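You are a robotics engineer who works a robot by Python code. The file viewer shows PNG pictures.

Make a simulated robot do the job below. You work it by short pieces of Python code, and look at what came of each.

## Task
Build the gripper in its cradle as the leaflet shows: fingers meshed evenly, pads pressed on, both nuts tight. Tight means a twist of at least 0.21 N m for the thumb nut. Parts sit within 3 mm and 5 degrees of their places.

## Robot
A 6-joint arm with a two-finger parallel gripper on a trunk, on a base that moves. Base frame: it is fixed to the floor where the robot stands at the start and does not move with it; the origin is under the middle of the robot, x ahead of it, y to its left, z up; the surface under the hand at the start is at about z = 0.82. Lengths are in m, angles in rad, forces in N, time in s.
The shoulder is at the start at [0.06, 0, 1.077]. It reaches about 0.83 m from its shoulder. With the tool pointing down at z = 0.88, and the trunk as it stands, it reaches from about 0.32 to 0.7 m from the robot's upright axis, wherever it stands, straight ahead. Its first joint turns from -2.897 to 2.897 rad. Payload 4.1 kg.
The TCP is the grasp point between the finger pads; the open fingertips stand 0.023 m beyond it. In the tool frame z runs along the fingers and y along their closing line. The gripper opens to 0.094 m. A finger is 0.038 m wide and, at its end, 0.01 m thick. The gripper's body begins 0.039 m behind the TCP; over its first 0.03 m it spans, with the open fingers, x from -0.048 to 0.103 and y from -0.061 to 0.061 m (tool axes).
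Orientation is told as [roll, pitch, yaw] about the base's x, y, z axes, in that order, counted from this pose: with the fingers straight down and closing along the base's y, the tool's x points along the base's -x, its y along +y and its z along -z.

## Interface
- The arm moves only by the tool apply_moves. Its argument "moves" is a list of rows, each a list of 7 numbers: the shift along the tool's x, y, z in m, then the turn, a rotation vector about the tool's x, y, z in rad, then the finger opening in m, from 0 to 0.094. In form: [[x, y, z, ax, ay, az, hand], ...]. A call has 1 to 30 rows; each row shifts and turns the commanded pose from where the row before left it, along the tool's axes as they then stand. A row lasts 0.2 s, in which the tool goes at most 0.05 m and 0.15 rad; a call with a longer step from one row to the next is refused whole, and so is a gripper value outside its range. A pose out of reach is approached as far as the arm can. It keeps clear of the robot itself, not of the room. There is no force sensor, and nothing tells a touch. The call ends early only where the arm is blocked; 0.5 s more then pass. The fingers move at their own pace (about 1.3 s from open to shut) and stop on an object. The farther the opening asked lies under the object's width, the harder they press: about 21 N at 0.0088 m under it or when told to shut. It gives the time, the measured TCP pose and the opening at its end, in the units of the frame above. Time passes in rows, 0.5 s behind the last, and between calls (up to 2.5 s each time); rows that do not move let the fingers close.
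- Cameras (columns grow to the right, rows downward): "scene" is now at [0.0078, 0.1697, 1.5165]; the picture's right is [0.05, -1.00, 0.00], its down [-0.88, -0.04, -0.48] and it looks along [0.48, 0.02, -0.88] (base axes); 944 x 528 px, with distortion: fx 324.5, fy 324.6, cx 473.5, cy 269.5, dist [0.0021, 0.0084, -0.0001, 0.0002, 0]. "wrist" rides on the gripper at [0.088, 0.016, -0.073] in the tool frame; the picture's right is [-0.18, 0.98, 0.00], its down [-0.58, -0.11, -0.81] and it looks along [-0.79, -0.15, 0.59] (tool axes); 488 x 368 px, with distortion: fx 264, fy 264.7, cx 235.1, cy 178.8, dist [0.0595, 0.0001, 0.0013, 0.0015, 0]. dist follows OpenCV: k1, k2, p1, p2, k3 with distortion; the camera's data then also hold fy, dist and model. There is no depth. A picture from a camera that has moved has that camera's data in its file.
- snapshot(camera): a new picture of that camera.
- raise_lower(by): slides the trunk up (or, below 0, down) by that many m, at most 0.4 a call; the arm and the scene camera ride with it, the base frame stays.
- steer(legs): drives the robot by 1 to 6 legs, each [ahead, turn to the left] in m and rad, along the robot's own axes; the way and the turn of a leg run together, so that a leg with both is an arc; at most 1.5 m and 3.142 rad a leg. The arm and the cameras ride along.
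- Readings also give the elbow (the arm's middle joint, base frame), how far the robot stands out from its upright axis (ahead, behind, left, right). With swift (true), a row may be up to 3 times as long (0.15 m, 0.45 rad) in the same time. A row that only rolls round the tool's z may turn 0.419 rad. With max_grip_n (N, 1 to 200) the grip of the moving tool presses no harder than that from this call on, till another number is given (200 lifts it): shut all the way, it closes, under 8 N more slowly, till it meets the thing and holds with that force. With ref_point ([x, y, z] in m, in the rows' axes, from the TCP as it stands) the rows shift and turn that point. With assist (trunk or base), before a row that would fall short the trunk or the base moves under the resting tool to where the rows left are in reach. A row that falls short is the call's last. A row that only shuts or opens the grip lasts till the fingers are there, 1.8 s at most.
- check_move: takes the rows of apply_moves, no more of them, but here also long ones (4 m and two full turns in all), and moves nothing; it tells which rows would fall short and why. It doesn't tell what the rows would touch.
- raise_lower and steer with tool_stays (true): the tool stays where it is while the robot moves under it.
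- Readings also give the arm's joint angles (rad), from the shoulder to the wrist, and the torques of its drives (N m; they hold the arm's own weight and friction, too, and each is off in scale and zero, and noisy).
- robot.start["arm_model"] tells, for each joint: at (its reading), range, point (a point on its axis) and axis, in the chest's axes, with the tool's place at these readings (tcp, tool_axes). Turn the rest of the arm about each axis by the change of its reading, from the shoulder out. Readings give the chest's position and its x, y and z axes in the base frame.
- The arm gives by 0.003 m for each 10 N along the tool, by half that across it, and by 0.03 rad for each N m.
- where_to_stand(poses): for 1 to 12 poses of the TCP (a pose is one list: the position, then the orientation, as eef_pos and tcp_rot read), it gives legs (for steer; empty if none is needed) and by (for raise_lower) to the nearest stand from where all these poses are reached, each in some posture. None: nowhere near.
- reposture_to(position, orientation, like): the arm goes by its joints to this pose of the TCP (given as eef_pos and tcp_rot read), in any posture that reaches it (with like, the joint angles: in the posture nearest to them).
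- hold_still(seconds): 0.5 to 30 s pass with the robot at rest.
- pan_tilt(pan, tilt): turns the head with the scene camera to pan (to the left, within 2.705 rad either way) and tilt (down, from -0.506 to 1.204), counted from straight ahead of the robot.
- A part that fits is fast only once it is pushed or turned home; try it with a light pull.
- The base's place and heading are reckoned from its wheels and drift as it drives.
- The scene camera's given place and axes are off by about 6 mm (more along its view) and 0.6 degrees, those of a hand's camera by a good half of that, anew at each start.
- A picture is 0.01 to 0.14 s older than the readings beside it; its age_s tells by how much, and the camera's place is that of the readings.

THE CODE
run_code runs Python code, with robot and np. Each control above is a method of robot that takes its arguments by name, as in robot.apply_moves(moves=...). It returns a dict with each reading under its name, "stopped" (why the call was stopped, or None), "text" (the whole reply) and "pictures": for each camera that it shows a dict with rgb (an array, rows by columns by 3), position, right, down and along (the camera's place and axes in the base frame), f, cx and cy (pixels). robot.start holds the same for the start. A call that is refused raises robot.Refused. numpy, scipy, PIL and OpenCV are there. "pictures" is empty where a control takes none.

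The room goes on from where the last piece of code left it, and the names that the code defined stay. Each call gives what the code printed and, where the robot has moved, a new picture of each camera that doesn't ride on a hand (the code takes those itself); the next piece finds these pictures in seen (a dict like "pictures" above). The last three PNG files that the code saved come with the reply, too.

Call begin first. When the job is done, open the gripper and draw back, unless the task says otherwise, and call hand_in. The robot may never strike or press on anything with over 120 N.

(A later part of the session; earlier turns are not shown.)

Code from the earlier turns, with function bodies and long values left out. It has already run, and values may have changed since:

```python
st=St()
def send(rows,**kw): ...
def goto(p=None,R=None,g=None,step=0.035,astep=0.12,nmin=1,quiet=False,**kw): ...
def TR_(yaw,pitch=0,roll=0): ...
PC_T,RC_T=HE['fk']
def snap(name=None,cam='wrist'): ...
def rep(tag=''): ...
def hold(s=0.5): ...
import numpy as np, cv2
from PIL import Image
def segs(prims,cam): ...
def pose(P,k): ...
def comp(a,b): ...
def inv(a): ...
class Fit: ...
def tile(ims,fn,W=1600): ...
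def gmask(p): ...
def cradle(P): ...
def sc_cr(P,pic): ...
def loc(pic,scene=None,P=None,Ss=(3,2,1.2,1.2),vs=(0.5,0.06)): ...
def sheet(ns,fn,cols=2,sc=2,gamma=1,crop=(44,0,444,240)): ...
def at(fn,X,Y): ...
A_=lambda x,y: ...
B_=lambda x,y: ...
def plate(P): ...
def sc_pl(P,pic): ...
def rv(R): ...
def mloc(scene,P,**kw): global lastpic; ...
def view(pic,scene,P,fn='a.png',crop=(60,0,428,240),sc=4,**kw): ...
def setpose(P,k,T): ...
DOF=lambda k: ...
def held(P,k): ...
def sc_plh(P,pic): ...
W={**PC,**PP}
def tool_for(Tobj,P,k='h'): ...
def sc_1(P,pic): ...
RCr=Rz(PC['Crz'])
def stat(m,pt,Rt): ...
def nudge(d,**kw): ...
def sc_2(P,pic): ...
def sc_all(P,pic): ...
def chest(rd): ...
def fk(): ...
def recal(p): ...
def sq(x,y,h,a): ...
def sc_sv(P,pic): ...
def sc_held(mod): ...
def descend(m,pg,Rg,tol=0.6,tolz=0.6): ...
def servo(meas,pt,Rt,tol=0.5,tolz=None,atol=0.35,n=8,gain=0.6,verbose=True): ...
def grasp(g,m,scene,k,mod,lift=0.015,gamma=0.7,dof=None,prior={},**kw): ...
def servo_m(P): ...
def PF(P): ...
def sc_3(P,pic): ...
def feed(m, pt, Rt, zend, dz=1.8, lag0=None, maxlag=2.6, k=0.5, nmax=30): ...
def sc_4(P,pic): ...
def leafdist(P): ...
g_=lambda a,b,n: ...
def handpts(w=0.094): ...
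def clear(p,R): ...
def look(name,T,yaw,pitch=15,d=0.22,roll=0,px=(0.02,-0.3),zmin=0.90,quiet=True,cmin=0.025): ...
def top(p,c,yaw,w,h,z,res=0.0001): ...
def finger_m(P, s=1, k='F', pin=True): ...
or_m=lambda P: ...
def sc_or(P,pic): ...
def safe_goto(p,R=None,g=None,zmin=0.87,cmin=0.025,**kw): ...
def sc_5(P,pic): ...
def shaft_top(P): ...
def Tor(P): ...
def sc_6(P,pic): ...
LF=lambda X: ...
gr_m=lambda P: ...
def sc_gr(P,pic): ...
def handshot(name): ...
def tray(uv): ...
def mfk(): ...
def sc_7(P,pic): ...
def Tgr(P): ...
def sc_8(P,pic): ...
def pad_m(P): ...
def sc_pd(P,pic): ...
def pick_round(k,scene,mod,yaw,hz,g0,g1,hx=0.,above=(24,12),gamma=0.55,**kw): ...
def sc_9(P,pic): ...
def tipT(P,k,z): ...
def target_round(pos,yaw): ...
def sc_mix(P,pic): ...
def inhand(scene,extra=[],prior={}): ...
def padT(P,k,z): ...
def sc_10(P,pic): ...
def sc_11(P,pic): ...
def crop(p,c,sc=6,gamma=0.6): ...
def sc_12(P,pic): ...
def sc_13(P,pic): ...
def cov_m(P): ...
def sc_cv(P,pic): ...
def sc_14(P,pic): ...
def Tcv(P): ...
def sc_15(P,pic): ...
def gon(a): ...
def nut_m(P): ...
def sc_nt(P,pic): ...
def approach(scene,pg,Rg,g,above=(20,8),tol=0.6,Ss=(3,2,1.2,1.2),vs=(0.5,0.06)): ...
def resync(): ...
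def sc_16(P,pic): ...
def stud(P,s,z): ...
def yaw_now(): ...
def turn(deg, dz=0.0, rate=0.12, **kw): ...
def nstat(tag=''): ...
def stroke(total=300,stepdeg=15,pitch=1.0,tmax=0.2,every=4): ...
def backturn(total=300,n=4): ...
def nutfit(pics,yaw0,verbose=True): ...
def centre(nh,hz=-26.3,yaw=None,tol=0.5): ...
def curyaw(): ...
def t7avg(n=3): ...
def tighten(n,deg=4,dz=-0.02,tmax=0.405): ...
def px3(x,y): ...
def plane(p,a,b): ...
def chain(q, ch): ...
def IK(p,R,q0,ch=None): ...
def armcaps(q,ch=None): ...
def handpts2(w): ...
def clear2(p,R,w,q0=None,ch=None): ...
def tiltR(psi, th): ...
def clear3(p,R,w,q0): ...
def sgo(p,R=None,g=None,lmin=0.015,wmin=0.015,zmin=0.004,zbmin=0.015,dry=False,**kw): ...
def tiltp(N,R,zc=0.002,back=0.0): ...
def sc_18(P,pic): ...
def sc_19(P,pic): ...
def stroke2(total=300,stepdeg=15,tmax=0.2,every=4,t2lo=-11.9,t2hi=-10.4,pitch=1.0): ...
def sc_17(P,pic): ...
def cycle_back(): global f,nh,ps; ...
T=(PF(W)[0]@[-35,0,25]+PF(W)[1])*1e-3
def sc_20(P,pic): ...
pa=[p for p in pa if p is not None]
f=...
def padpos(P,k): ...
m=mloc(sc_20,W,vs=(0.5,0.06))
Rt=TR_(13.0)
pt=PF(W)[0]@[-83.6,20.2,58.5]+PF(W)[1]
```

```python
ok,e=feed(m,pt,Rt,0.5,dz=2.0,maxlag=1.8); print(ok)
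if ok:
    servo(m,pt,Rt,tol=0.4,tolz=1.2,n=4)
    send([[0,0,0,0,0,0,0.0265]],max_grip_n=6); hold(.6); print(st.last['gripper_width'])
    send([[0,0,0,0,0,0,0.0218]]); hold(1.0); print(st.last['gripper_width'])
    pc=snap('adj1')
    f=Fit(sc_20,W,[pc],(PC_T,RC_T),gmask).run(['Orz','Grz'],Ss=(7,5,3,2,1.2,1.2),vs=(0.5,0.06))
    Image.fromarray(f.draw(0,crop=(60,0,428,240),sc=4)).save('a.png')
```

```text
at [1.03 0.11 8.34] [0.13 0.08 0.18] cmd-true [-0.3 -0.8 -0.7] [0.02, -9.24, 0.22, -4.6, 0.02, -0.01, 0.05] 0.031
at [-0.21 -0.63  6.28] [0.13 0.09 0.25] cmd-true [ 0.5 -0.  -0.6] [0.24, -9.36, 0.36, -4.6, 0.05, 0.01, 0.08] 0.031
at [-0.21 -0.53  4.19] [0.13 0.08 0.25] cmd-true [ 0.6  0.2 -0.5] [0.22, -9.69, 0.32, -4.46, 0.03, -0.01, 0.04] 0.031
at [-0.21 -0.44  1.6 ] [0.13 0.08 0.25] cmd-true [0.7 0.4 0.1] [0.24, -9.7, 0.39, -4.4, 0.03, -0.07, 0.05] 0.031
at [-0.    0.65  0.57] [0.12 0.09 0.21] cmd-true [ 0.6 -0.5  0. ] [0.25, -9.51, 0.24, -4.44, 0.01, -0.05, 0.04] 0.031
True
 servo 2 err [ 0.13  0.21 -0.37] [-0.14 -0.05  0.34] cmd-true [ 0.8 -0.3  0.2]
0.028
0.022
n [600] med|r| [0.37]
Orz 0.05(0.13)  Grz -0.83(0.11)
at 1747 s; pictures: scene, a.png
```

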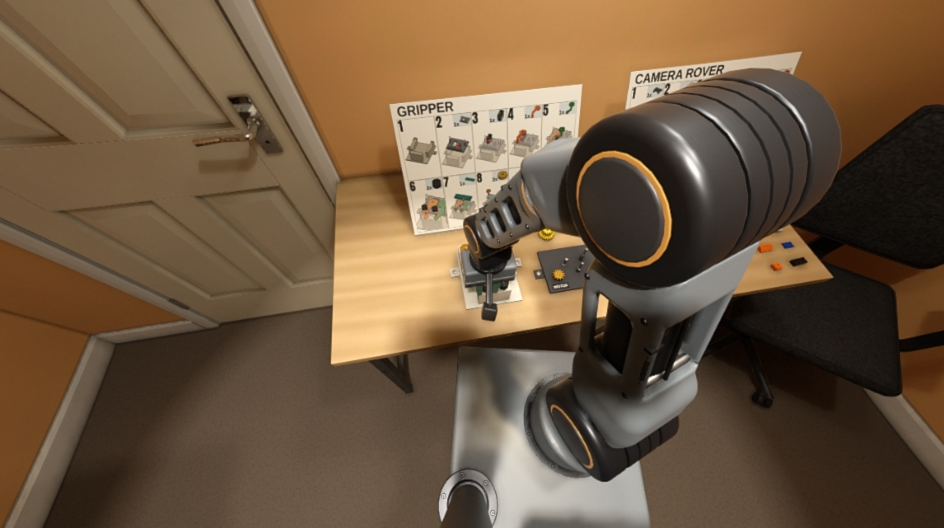

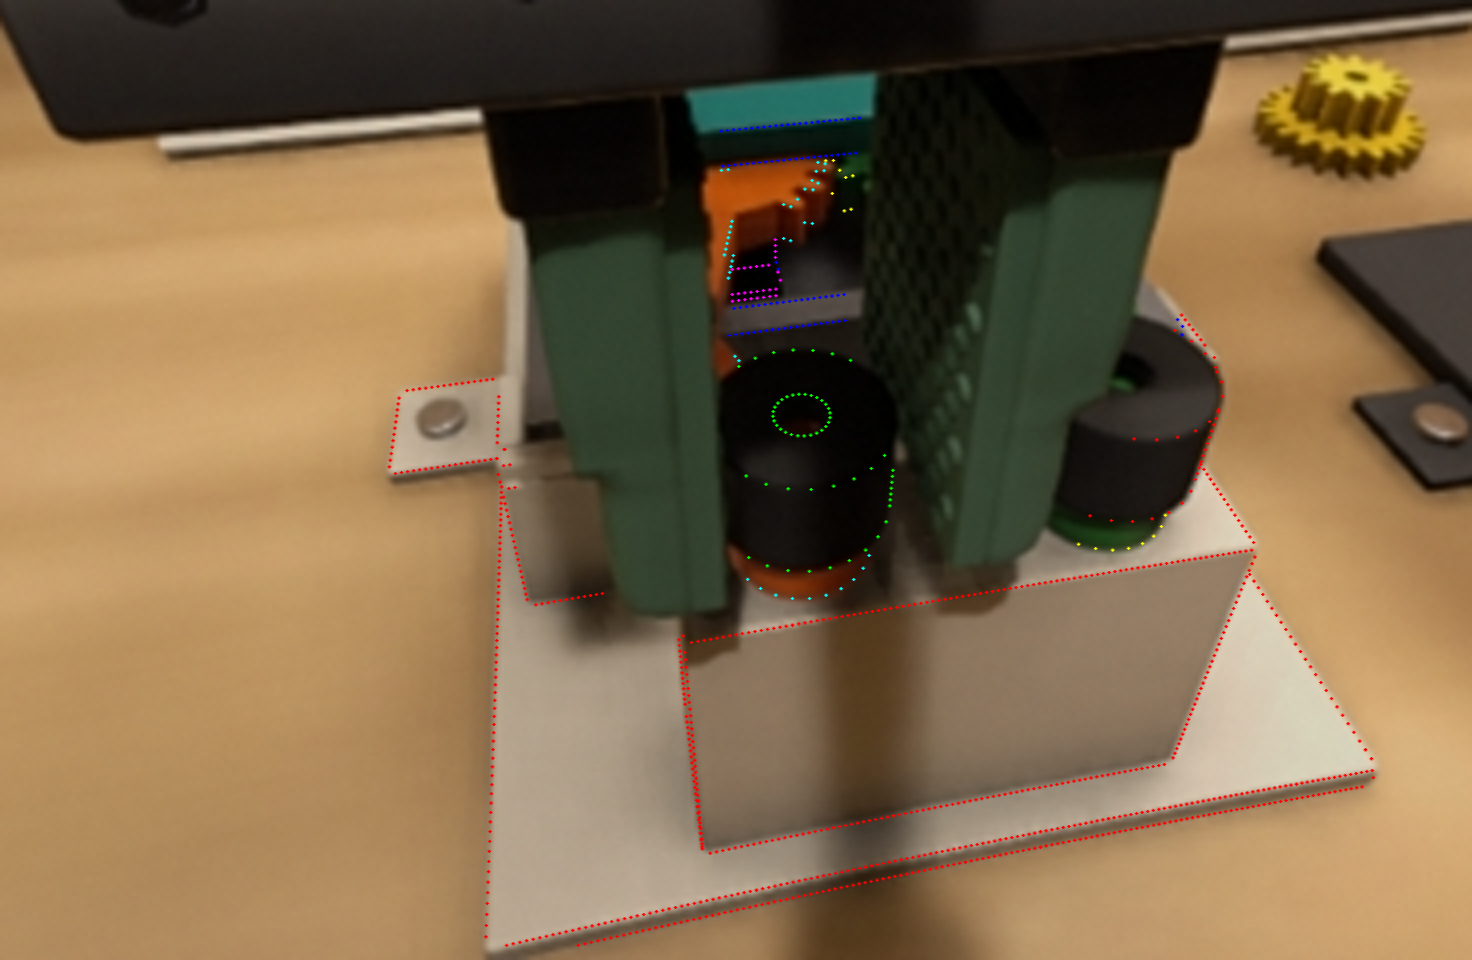

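```python
send([[0,0,0,0,0,0,0.029]]); hold(1.2); print(st.last['gripper_width'])
W['Orz'],W['Grz']=f.P['Orz'],f.P['Grz']
nudge([0,0,18],step=0.004)
pt=PF(W)[0]@[-83.6,-20.0,58.5]+PF(W)[1]
nudge([0,-40.2,0],step=0.01)
servo(m,pt+[0,0,17],Rt,tol=0.6,tolz=1.5)
f=Fit(sc_20,W,[lastpic],(PC_T,RC_T),gmask).run(['Orz','Grz'],Ss=(3,2,1.2,1.2),vs=(0.5,0.06))
nudge([0,0,-7],step=0.003); servo(m,pt+[0,0,10],Rt,tol=0.45,tolz=1.0)
ok,e=feed(m,pt,Rt,0.5,dz=2.0,maxlag=1.8); print(ok)
if ok:
    servo(m,pt,Rt,tol=0.4,tolz=1.2,n=4)
    send([[0,0,0,0,0,0,0.0218]]); hold(1.5); print(st.last['gripper_width'])
    pc=snap('adj2')
    f=Fit(sc_20,W,[pc],(PC_T,RC_T),gmask).run(['Orz','Grz'],Ss=(5,3,2,1.2,1.2),vs=(0.5,0.06))
    Image.fromarray(f.draw(0,crop=(60,0,428,240),sc=4)).save('a.png')
```

```text
0.0288
 servo 5 err [-0.42  0.15 -0.24] [-0.07 -0.06 -0.04] cmd-true [ 0.9 -0.5 -0.1]
n [889] med|r| [0.27]
Orz -0.03(0.07)  Grz -0.90(0.08)
 servo 8 err [ 0.32 -0.67  0.32] [-0.07 -0.08 -0.09] cmd-true [ 0.6  0.3 -0.2]
at [-0.16  0.8   8.02] [0.1  0.03 0.09] cmd-true [ 0.7 -0.3 -0.5] [0.23, -9.06, 0.3, -4.54, 0.03, -0.01, 0.05] 0.0288
at [0.61 0.47 5.48] [0.08 0.07 0.06] cmd-true [-0.1 -0.3  0. ] [0.11, -8.89, 0.4, -4.7, 0.01, -0.02, 0.08] 0.0288
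at [0.58 0.56 2.91] [0.08 0.1  0.05] cmd-true [-0.3 -0.7  0.6] [0.04, -8.93, 0.48, -4.39, -0.01, -0.02, 0.05] 0.0288
at [-0.65 -0.17  1.84] [0.08 0.06 0.05] cmd-true [ 0.6 -0.2 -0.3] [0.12, -8.93, 0.35, -4.53, 0.03, -0.02, 0.07] 0.0288
at [-0.67 -0.07  0.67] [ 0.09 -0.06 -0.02] cmd-true [ 0.9 -0.3 -0.5] [0.35, -9.06, 0.44, -4.39, 0.01, -0.03, 0.06] 0.0288
True
 servo 4 err [0.6  0.01 0.43] [-0.09 -0.01 -0.06] cmd-true [1.1 0.5 0.2]
0.0241
n [774] med|r| [0.3]
Orz -0.02(0.07)  Grz -0.86(0.10)
at 1778 s; pictures: scene, a.png
```

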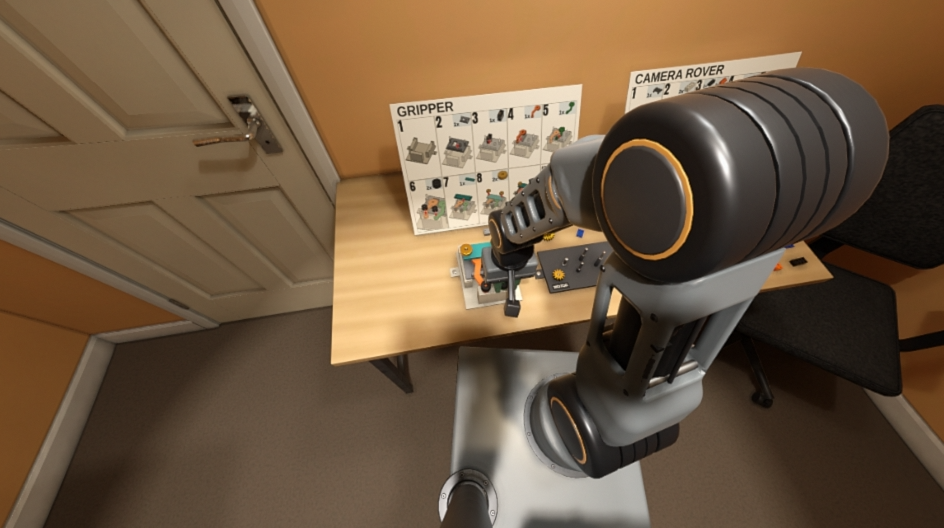

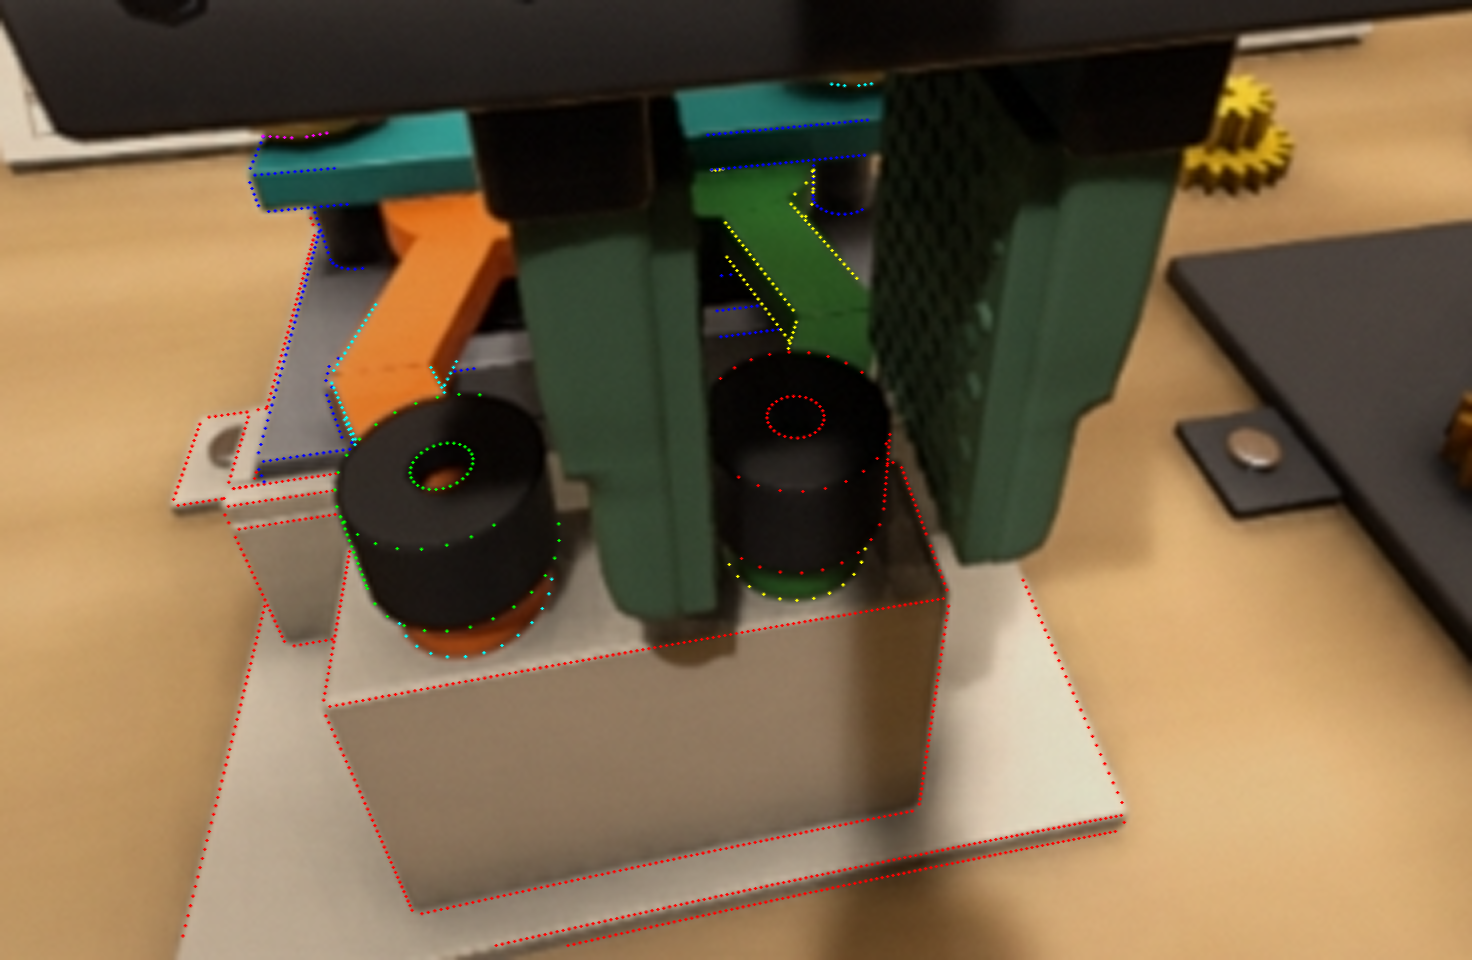

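```python
send([[0,0,0,0,0,0,0.018]]); hold(1.2); print(st.last['gripper_width'])
pc=snap('adj3')
f=Fit(sc_20,W,[pc],(PC_T,RC_T),gmask).run(['Orz','Grz'],Ss=(5,3,2,1.2,1.2),vs=(0.5,0.06))
Image.fromarray(f.draw(0,crop=(60,0,428,240),sc=4)).save('a.png')
```

```text
0.0201
n [750] med|r| [0.31]
Orz -0.03(0.07)  Grz -0.35(0.13)
at 1780 s; pictures: scene, a.png
```

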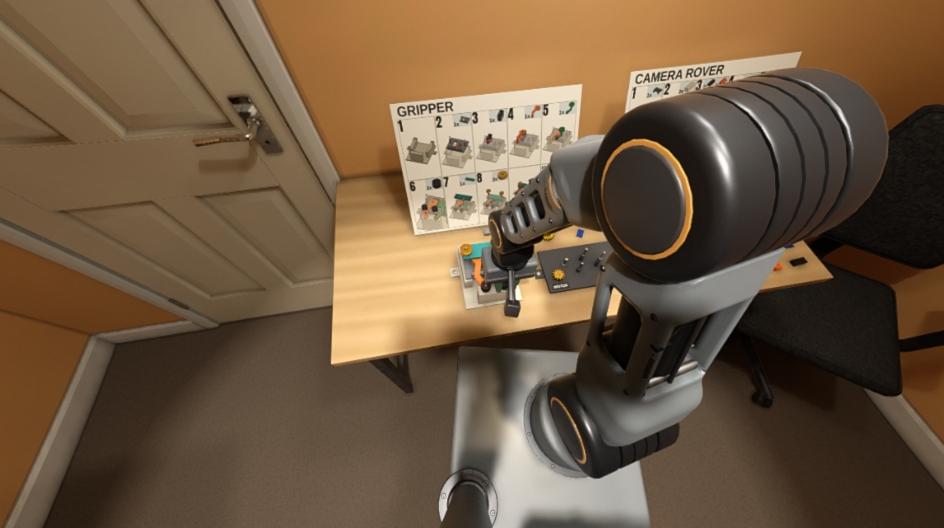

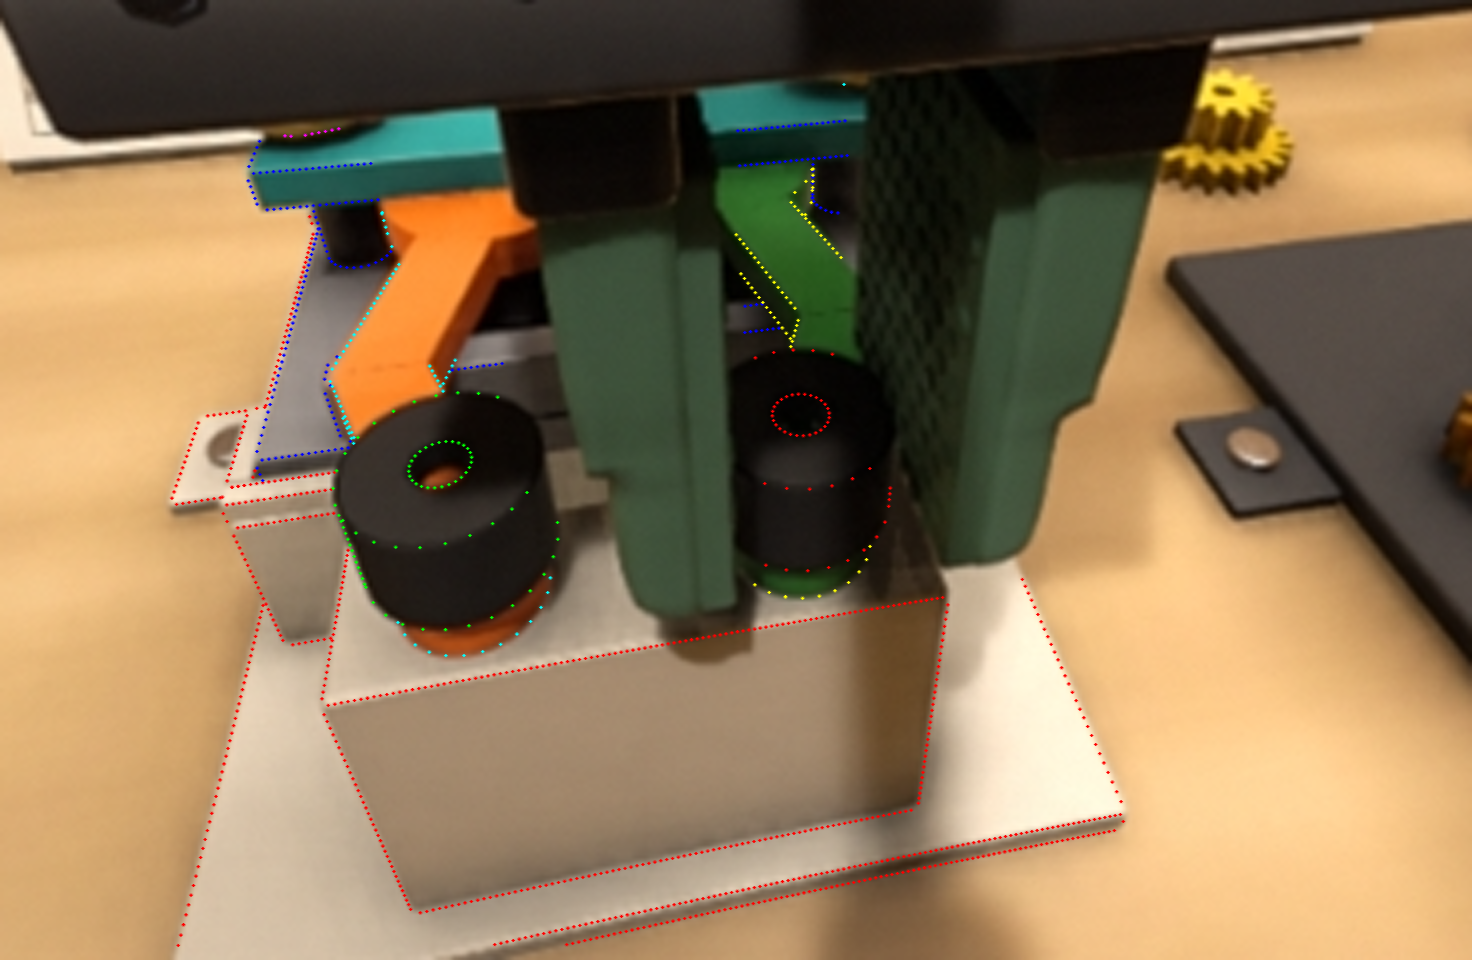

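```python
send([[0,0,0,0,0,0,0.029]],max_grip_n=200); hold(1.0); print(st.last['gripper_width'])
W['Orz'],W['Grz']=f.P['Orz'],f.P['Grz']
nudge([0,0,15],step=0.004); nudge([0,0,40],step=0.01); resync()
goto(g=0.09,quiet=True)
pa=[look('x2',T,13,pitch=5,d=0.25),look('x1',T,-50,pitch=5,d=0.24),look('x3',T,65,pitch=5,d=0.24),look('x4',T,110,pitch=0,d=0.24)]
pa=[p for p in pa if p is not None]
f=Fit(sc_20,W,pa,(PC_T,RC_T),gmask).run(['Px','Py','Pz','Prz','Prx','Pry','Kx','Ky','Kz','Krz','Krx','Ox','Oy','Gx','Gy','Orz','Grz','Oz','Gz','N1z','N2z','N1rz','N2rz','D1','D2'],Ss=(4,3,2,1.2,1.2),vs=(0.5,0.06))
for k in 'OG': print(k,'pad in plate',np.round(PF(f.P)[0].T@(padpos(f.P,k)-PF(f.P)[1]),2),'in cradle',np.round(RCr.T@(padpos(f.P,k)-[W['Cx'],W['Cy'],W['Cz']]),2))
sheet(['x1','x2','x3','x4'],'a.png',cols=2,sc=2)
sheet(['L910','L78'],'b.png',cols=1,sc=3,crop=(0,0,488,300))
```

```text
0.0295
resync [-2.2  1.3 -0.7] [-0.06 -0.1  -0.18]
n [1071, 1248, 1347, 1129] med|r| [0.23, 0.2, 0.24, 0.22]
Px 0.26(0.07)  Py -0.44(0.06)  Pz 35.84(0.13)  Prz -0.08(0.06)  Prx -0.05(0.10)  Pry 0.21(0.10)  Kx 7.39(0.10)  Ky -0.60(0.14)  Kz 29.34(0.19)  Krz -1.06(0.14)  Krx -0.08(0.28)  Ox -5.57(0.08)  Oy 20.04(0.11)  Gx -5.77(0.08)  Gy -19.83(0.12)  Orz -0.12(0.12)  Grz -0.34(0.13)  Oz 20.83(0.16)  Gz 20.79(0.17)  N1z 36.28(0.18)  N2z 36.42(0.18)  N1rz -4.51(2.56)  N2rz 20.41(2.27)  D1 7.74(0.17)  D2 7.64(0.18)
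O pad in plate [-83.69  20.2   20.83] in cradle [-83.32  19.88  56.95]
G pad in plate [-83.89 -19.38  20.79] in cradle [-83.57 -19.69  56.95]
at 1801 s; pictures: scene, a.png, b.png
```

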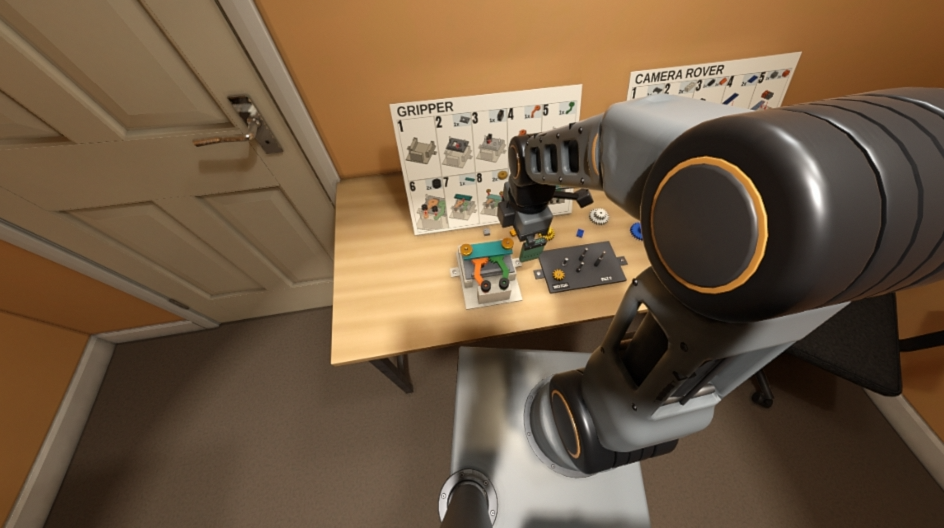

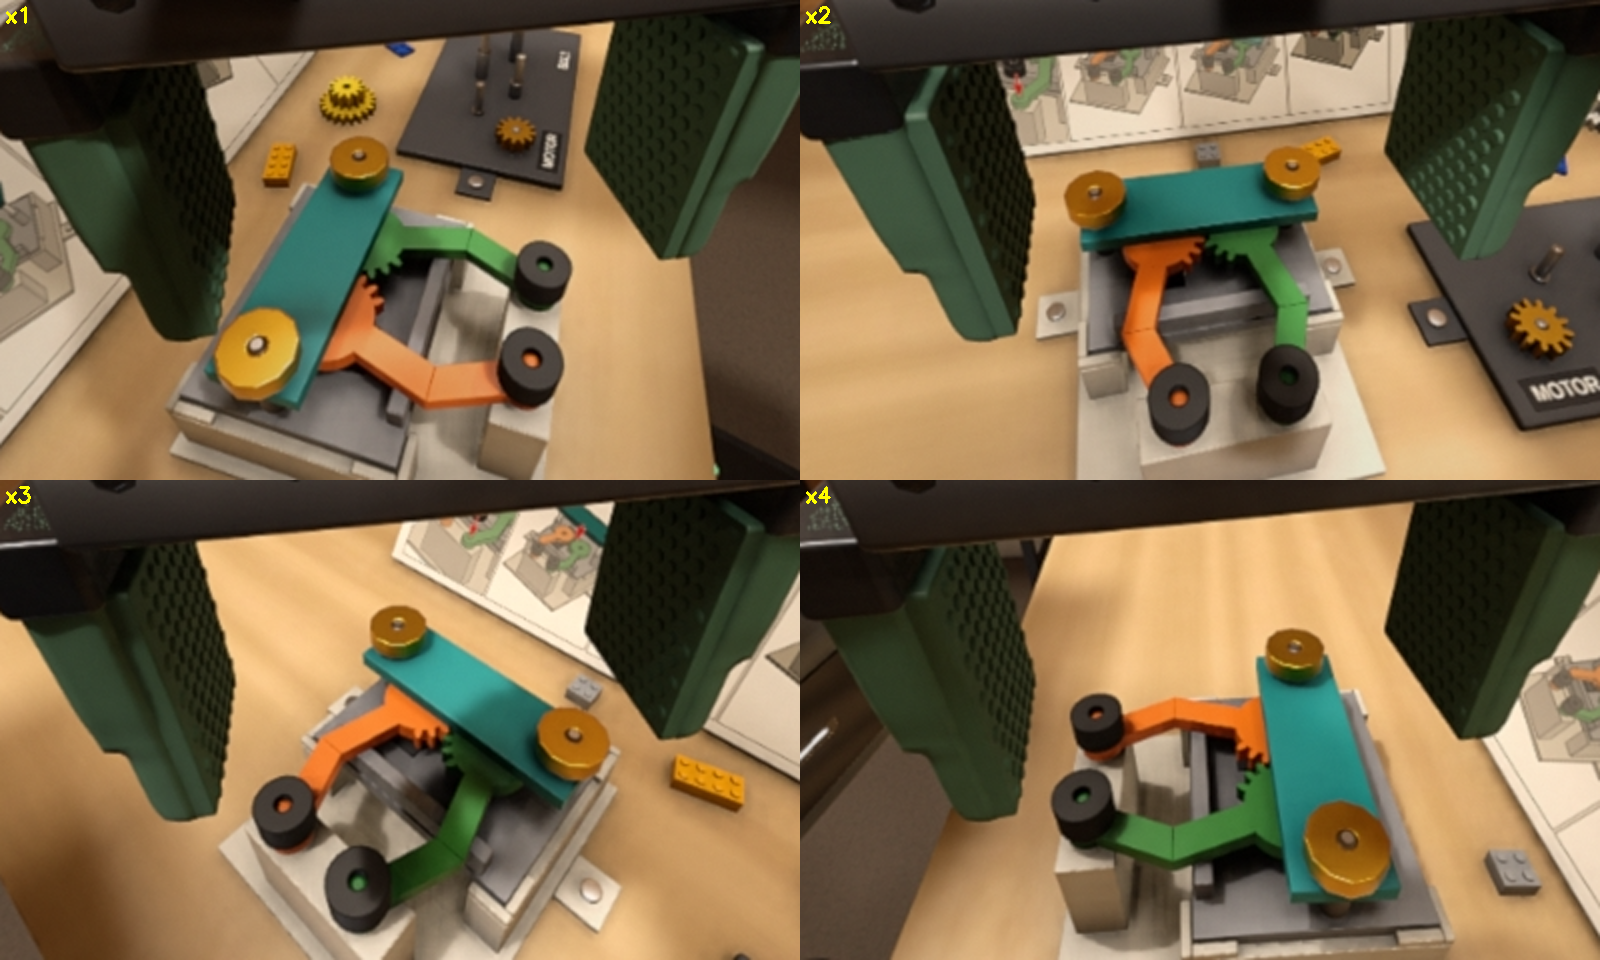

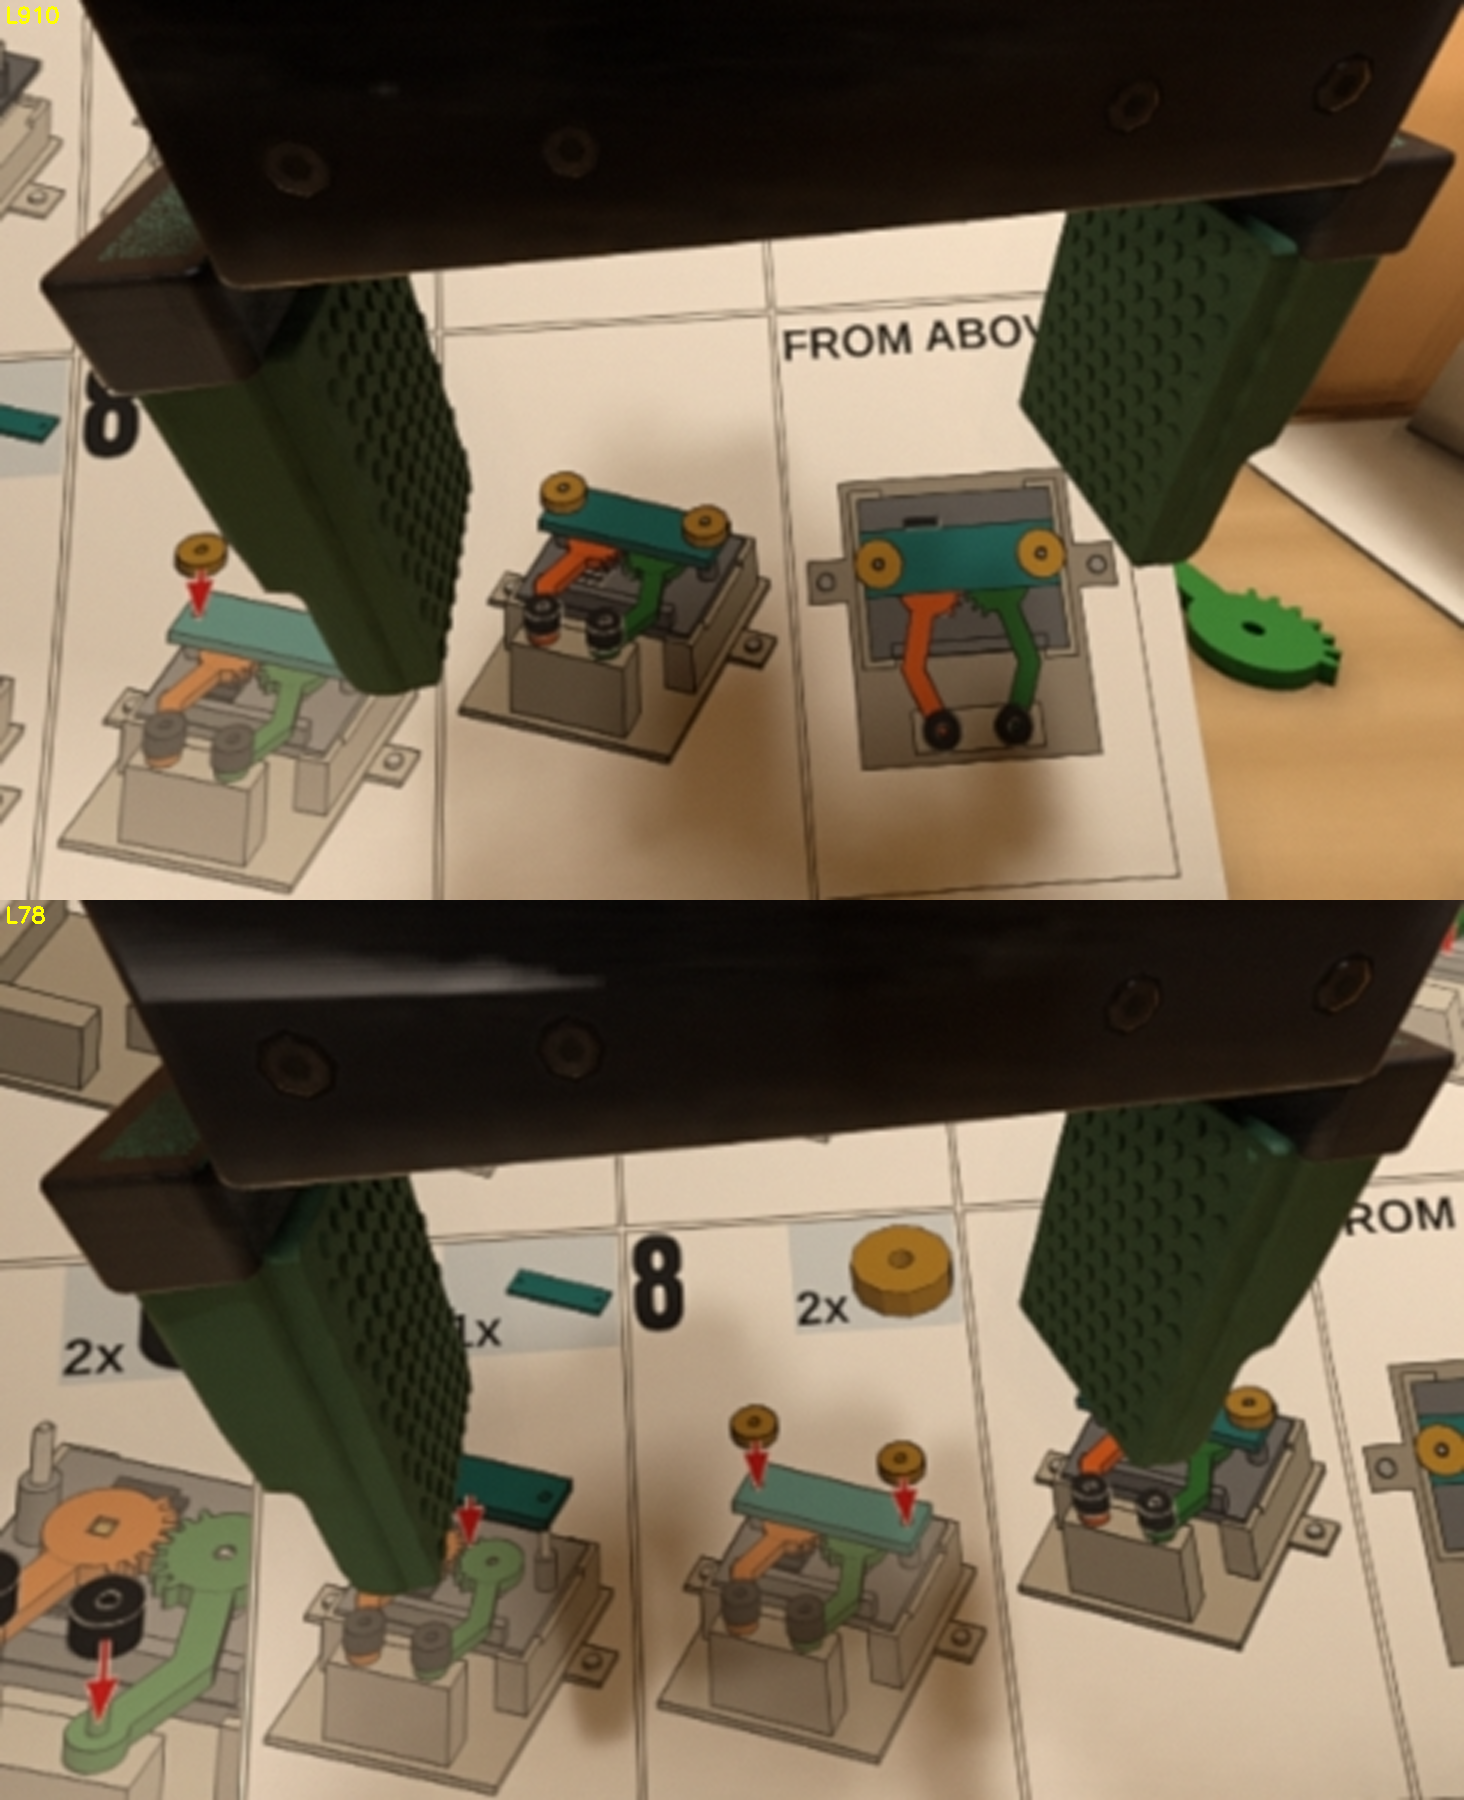

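```python
resync()
sgo(st.p*[1,1,0]+[0,0,1.08],TR_(60),g=0.094)
sgo([0.22,0.38,1.10],TR_(45),g=0.094); hold(1.0); rep()
s1=robot.snapshot(camera='scene')['pictures']['scene']['rgb']; s0=robot.start['pictures']['scene']['rgb']
cr=lambda s:cv2.resize(np.ascontiguousarray(s[40:380,320:850]),None,fx=2.5,fy=2.5,interpolation=cv2.INTER_CUBIC)
Image.fromarray(np.vstack([cr(s0),cr(s1)])).save('a.png')
```

```text
resync [ 2.2 -0.2  1. ] [-0.05  0.19  0.01]
clear leafH,leafA,wall,zf,zb,err [ 0.155  0.255  0.318  0.167  0.229 -0.   ] q [-0.27 -0.04  0.    2.12  0.    1.06 -0.78]
clear leafH,leafA,wall,zf,zb,err [ 0.202  0.296  0.335  0.24   0.302 -0.   ] q [-1.17  0.17  0.    1.81  0.    1.16  0.39]
 fk [0.2205 0.3796 1.098 ] err [ 0.5 -0.4 -2. ] rot [ 0.19 -0.09 -0.02] w 0.0936 q [-1.171, 0.169, 0.0, 1.819, 0.0, 1.15, 0.386] tq [0.07, -11.48, 0.37, -7.38, 0.02, -0.02, 0.05]
at 1808 s; pictures: scene, a.png
```

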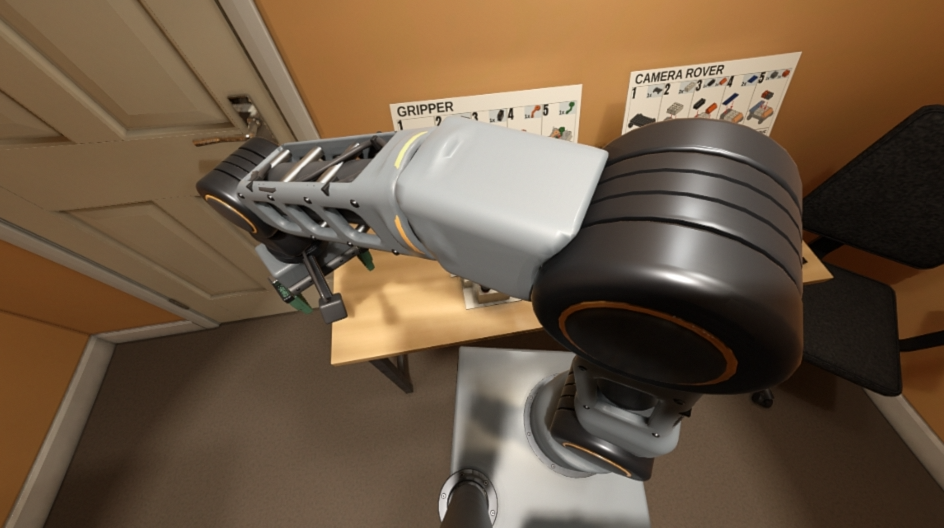

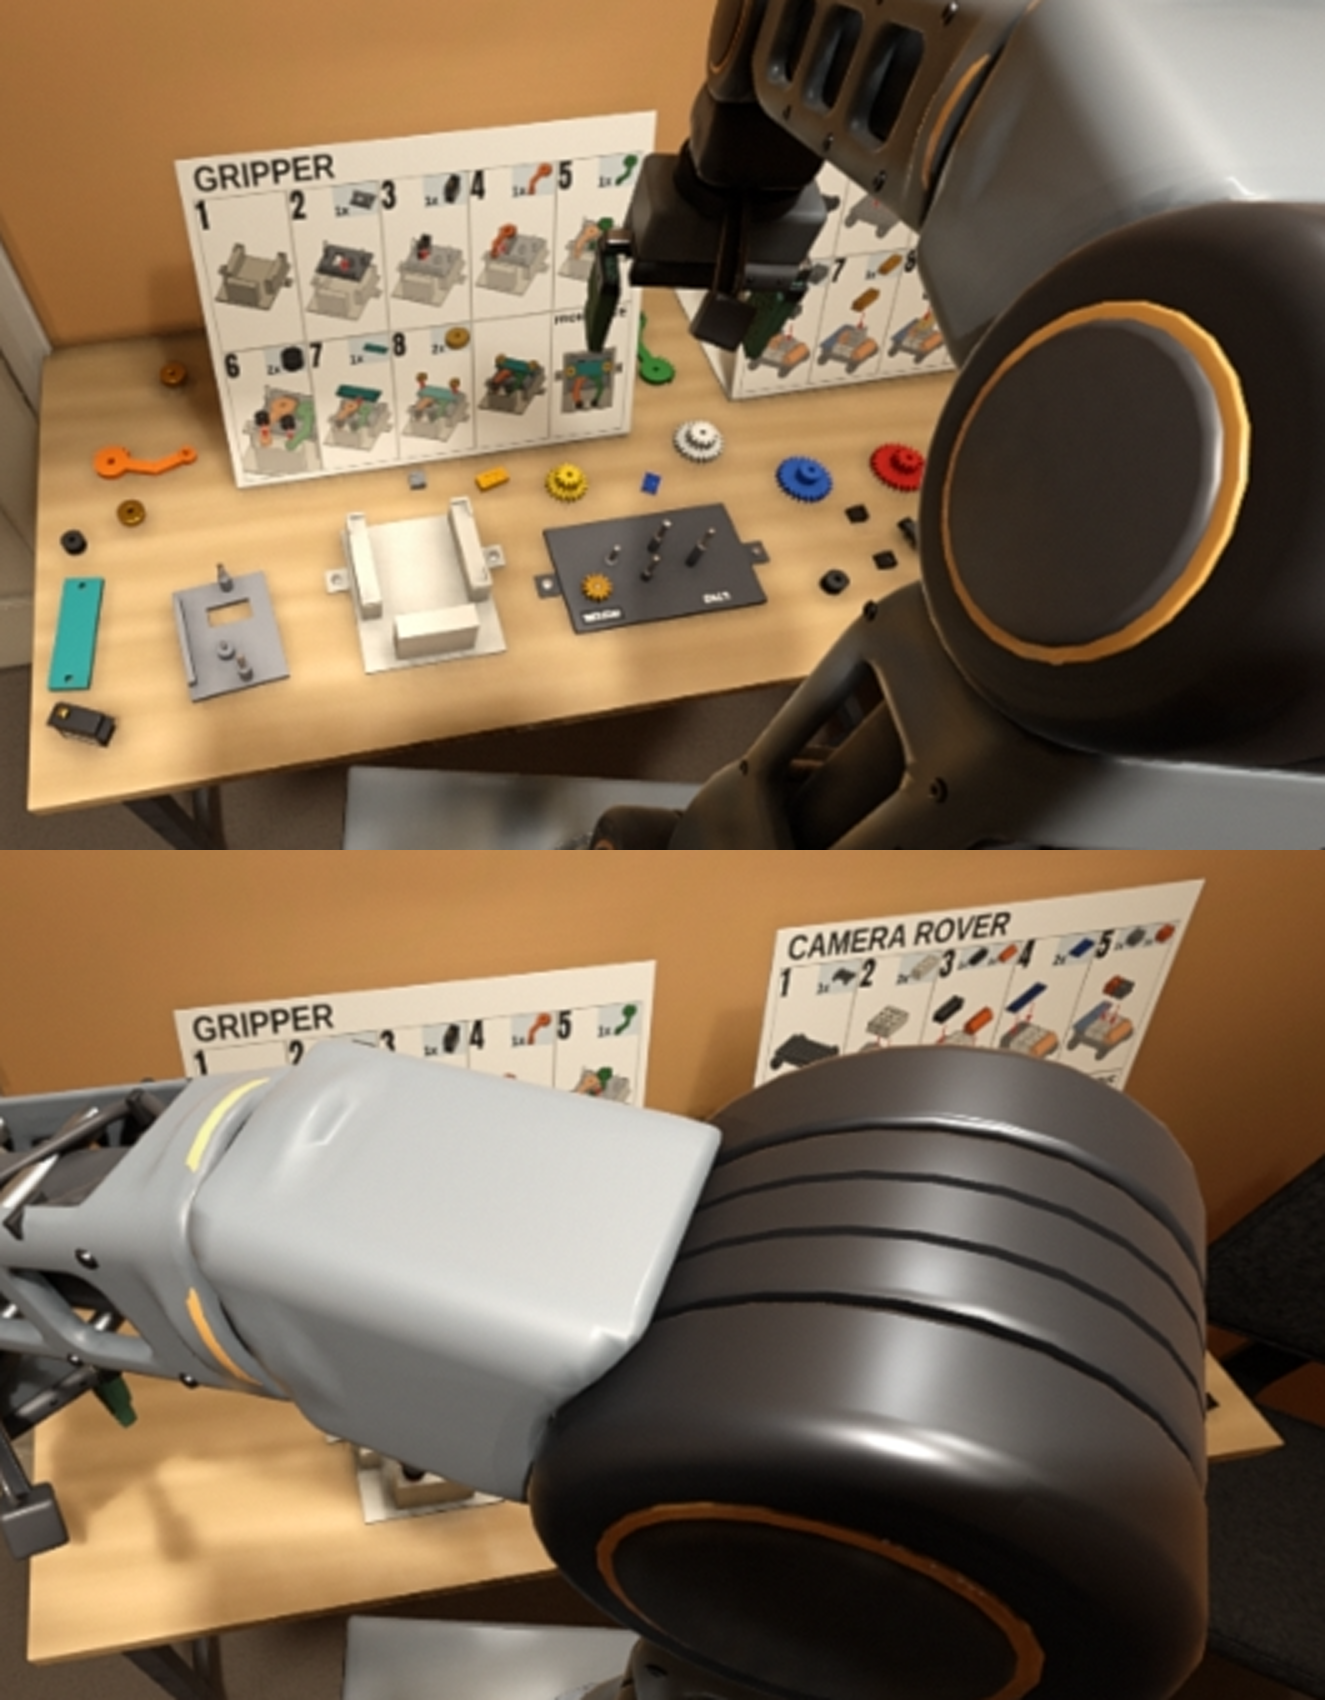

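```python
sgo([0.10,0.56,1.06],TR_(70),g=0.094); hold(1.0); rep()
s1=robot.snapshot(camera='scene')['pictures']['scene']['rgb']
Image.fromarray(np.vstack([cr(s0),cr(s1)])).save('a.png')
```

```text
clear leafH,leafA,wall,zf,zb,err [ 0.309  0.388  0.422  0.218  0.28  -0.   ] q [-1.5   0.69  0.    1.16  0.    1.29  0.28]
 fk [0.1    0.5609 1.0607] err [0.  0.9 0.7] rot [-0.03 -0.17 -0.17] w 0.0936 q [-1.501, 0.695, 0.0, 1.148, -0.003, 1.299, 0.283] tq [0.22, -18.28, 0.44, -7.53, 0.01, -0.01, 0.07]
at 1811 s; pictures: scene, a.png
```

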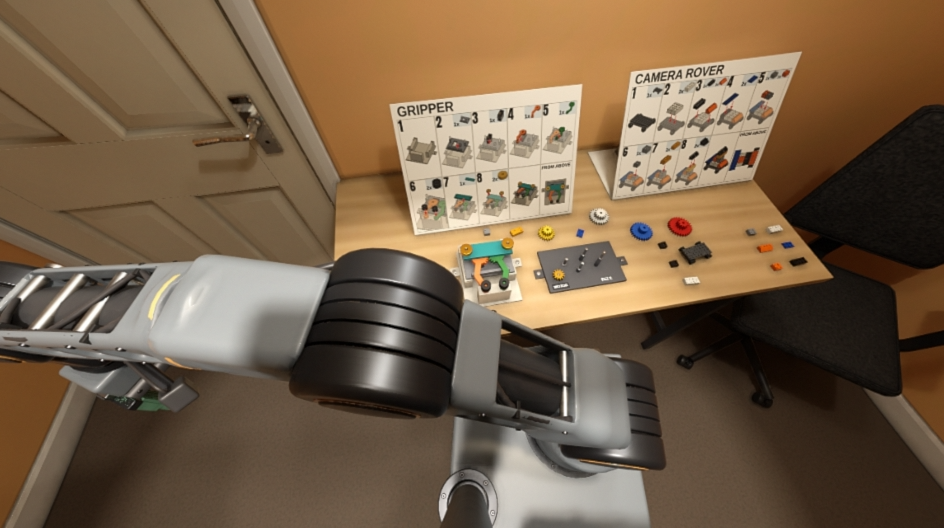

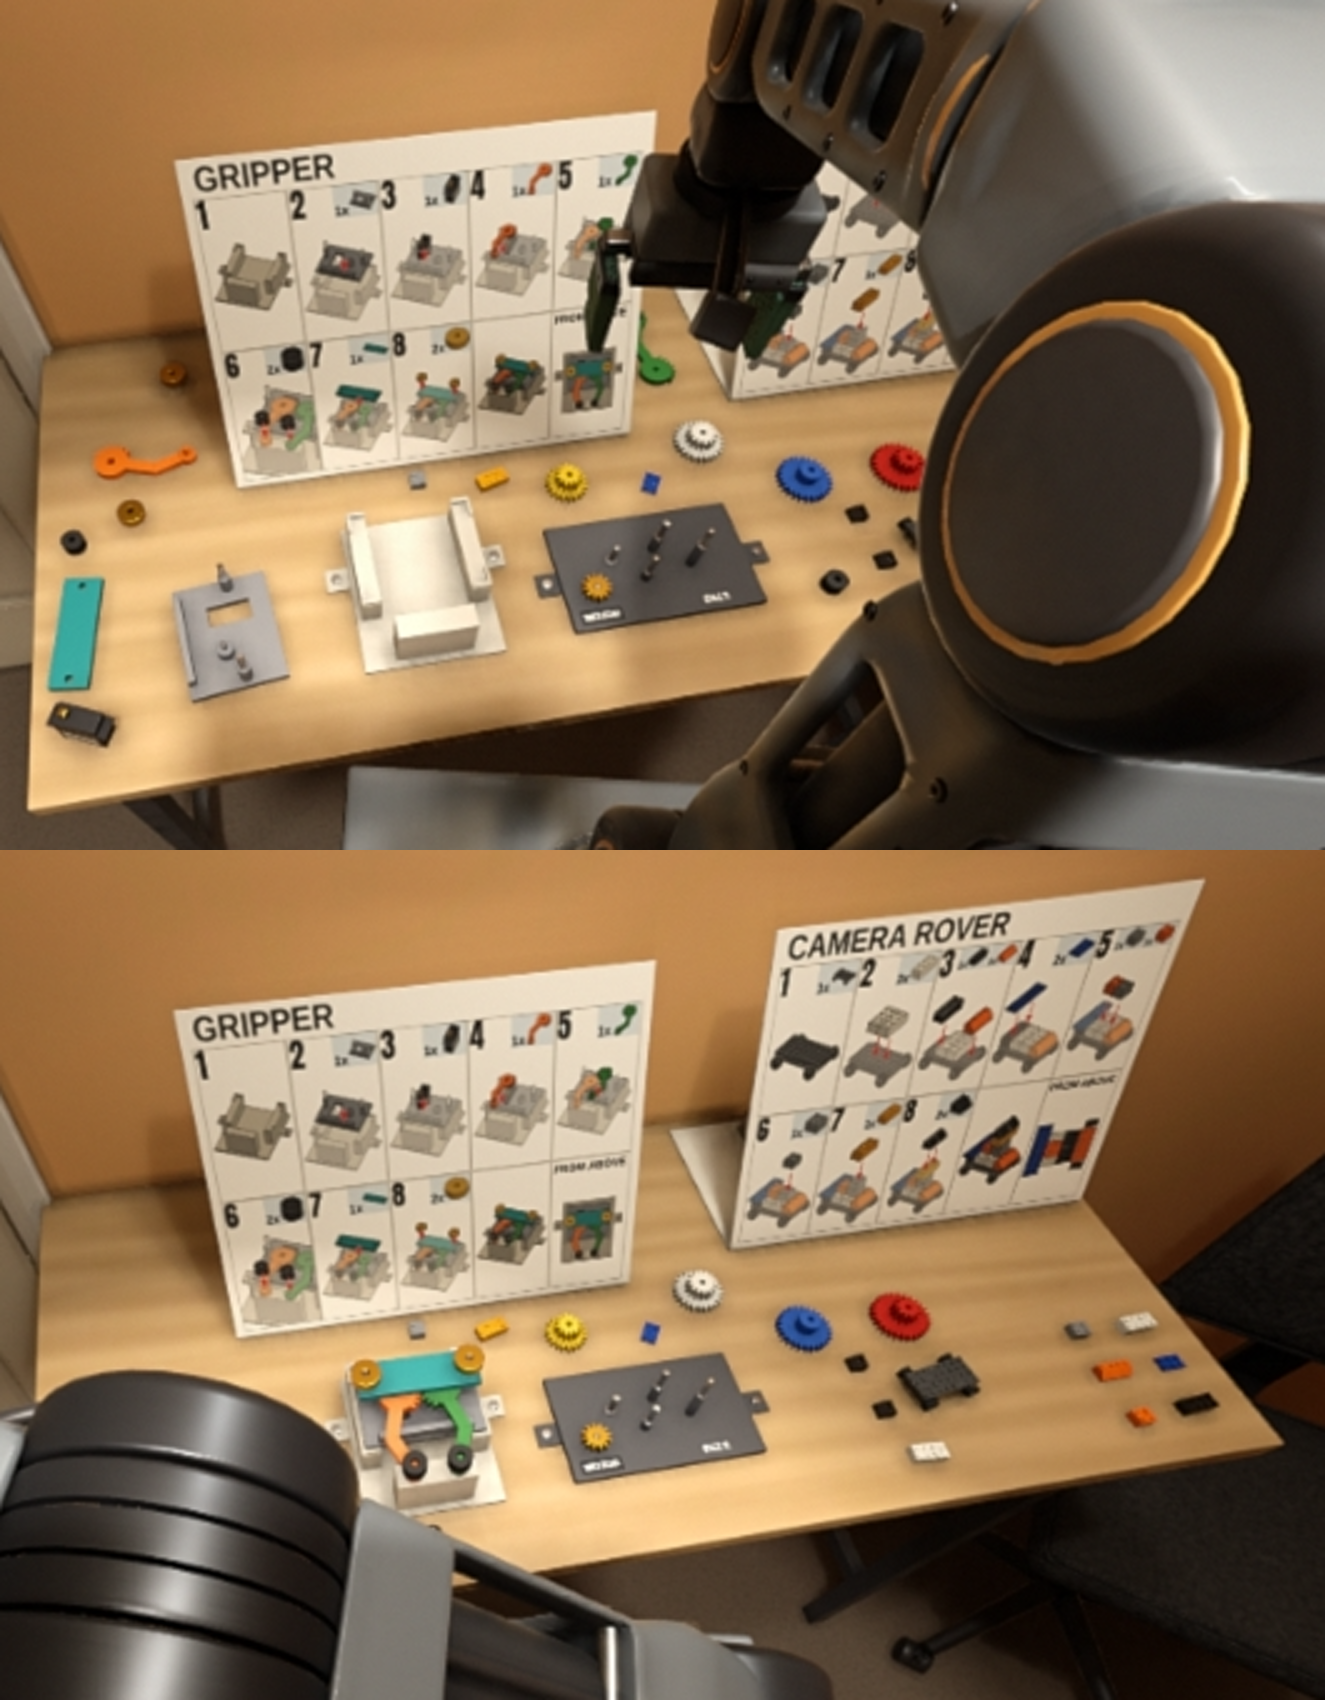

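Request:
hand_in()

```text
Handed in.
```

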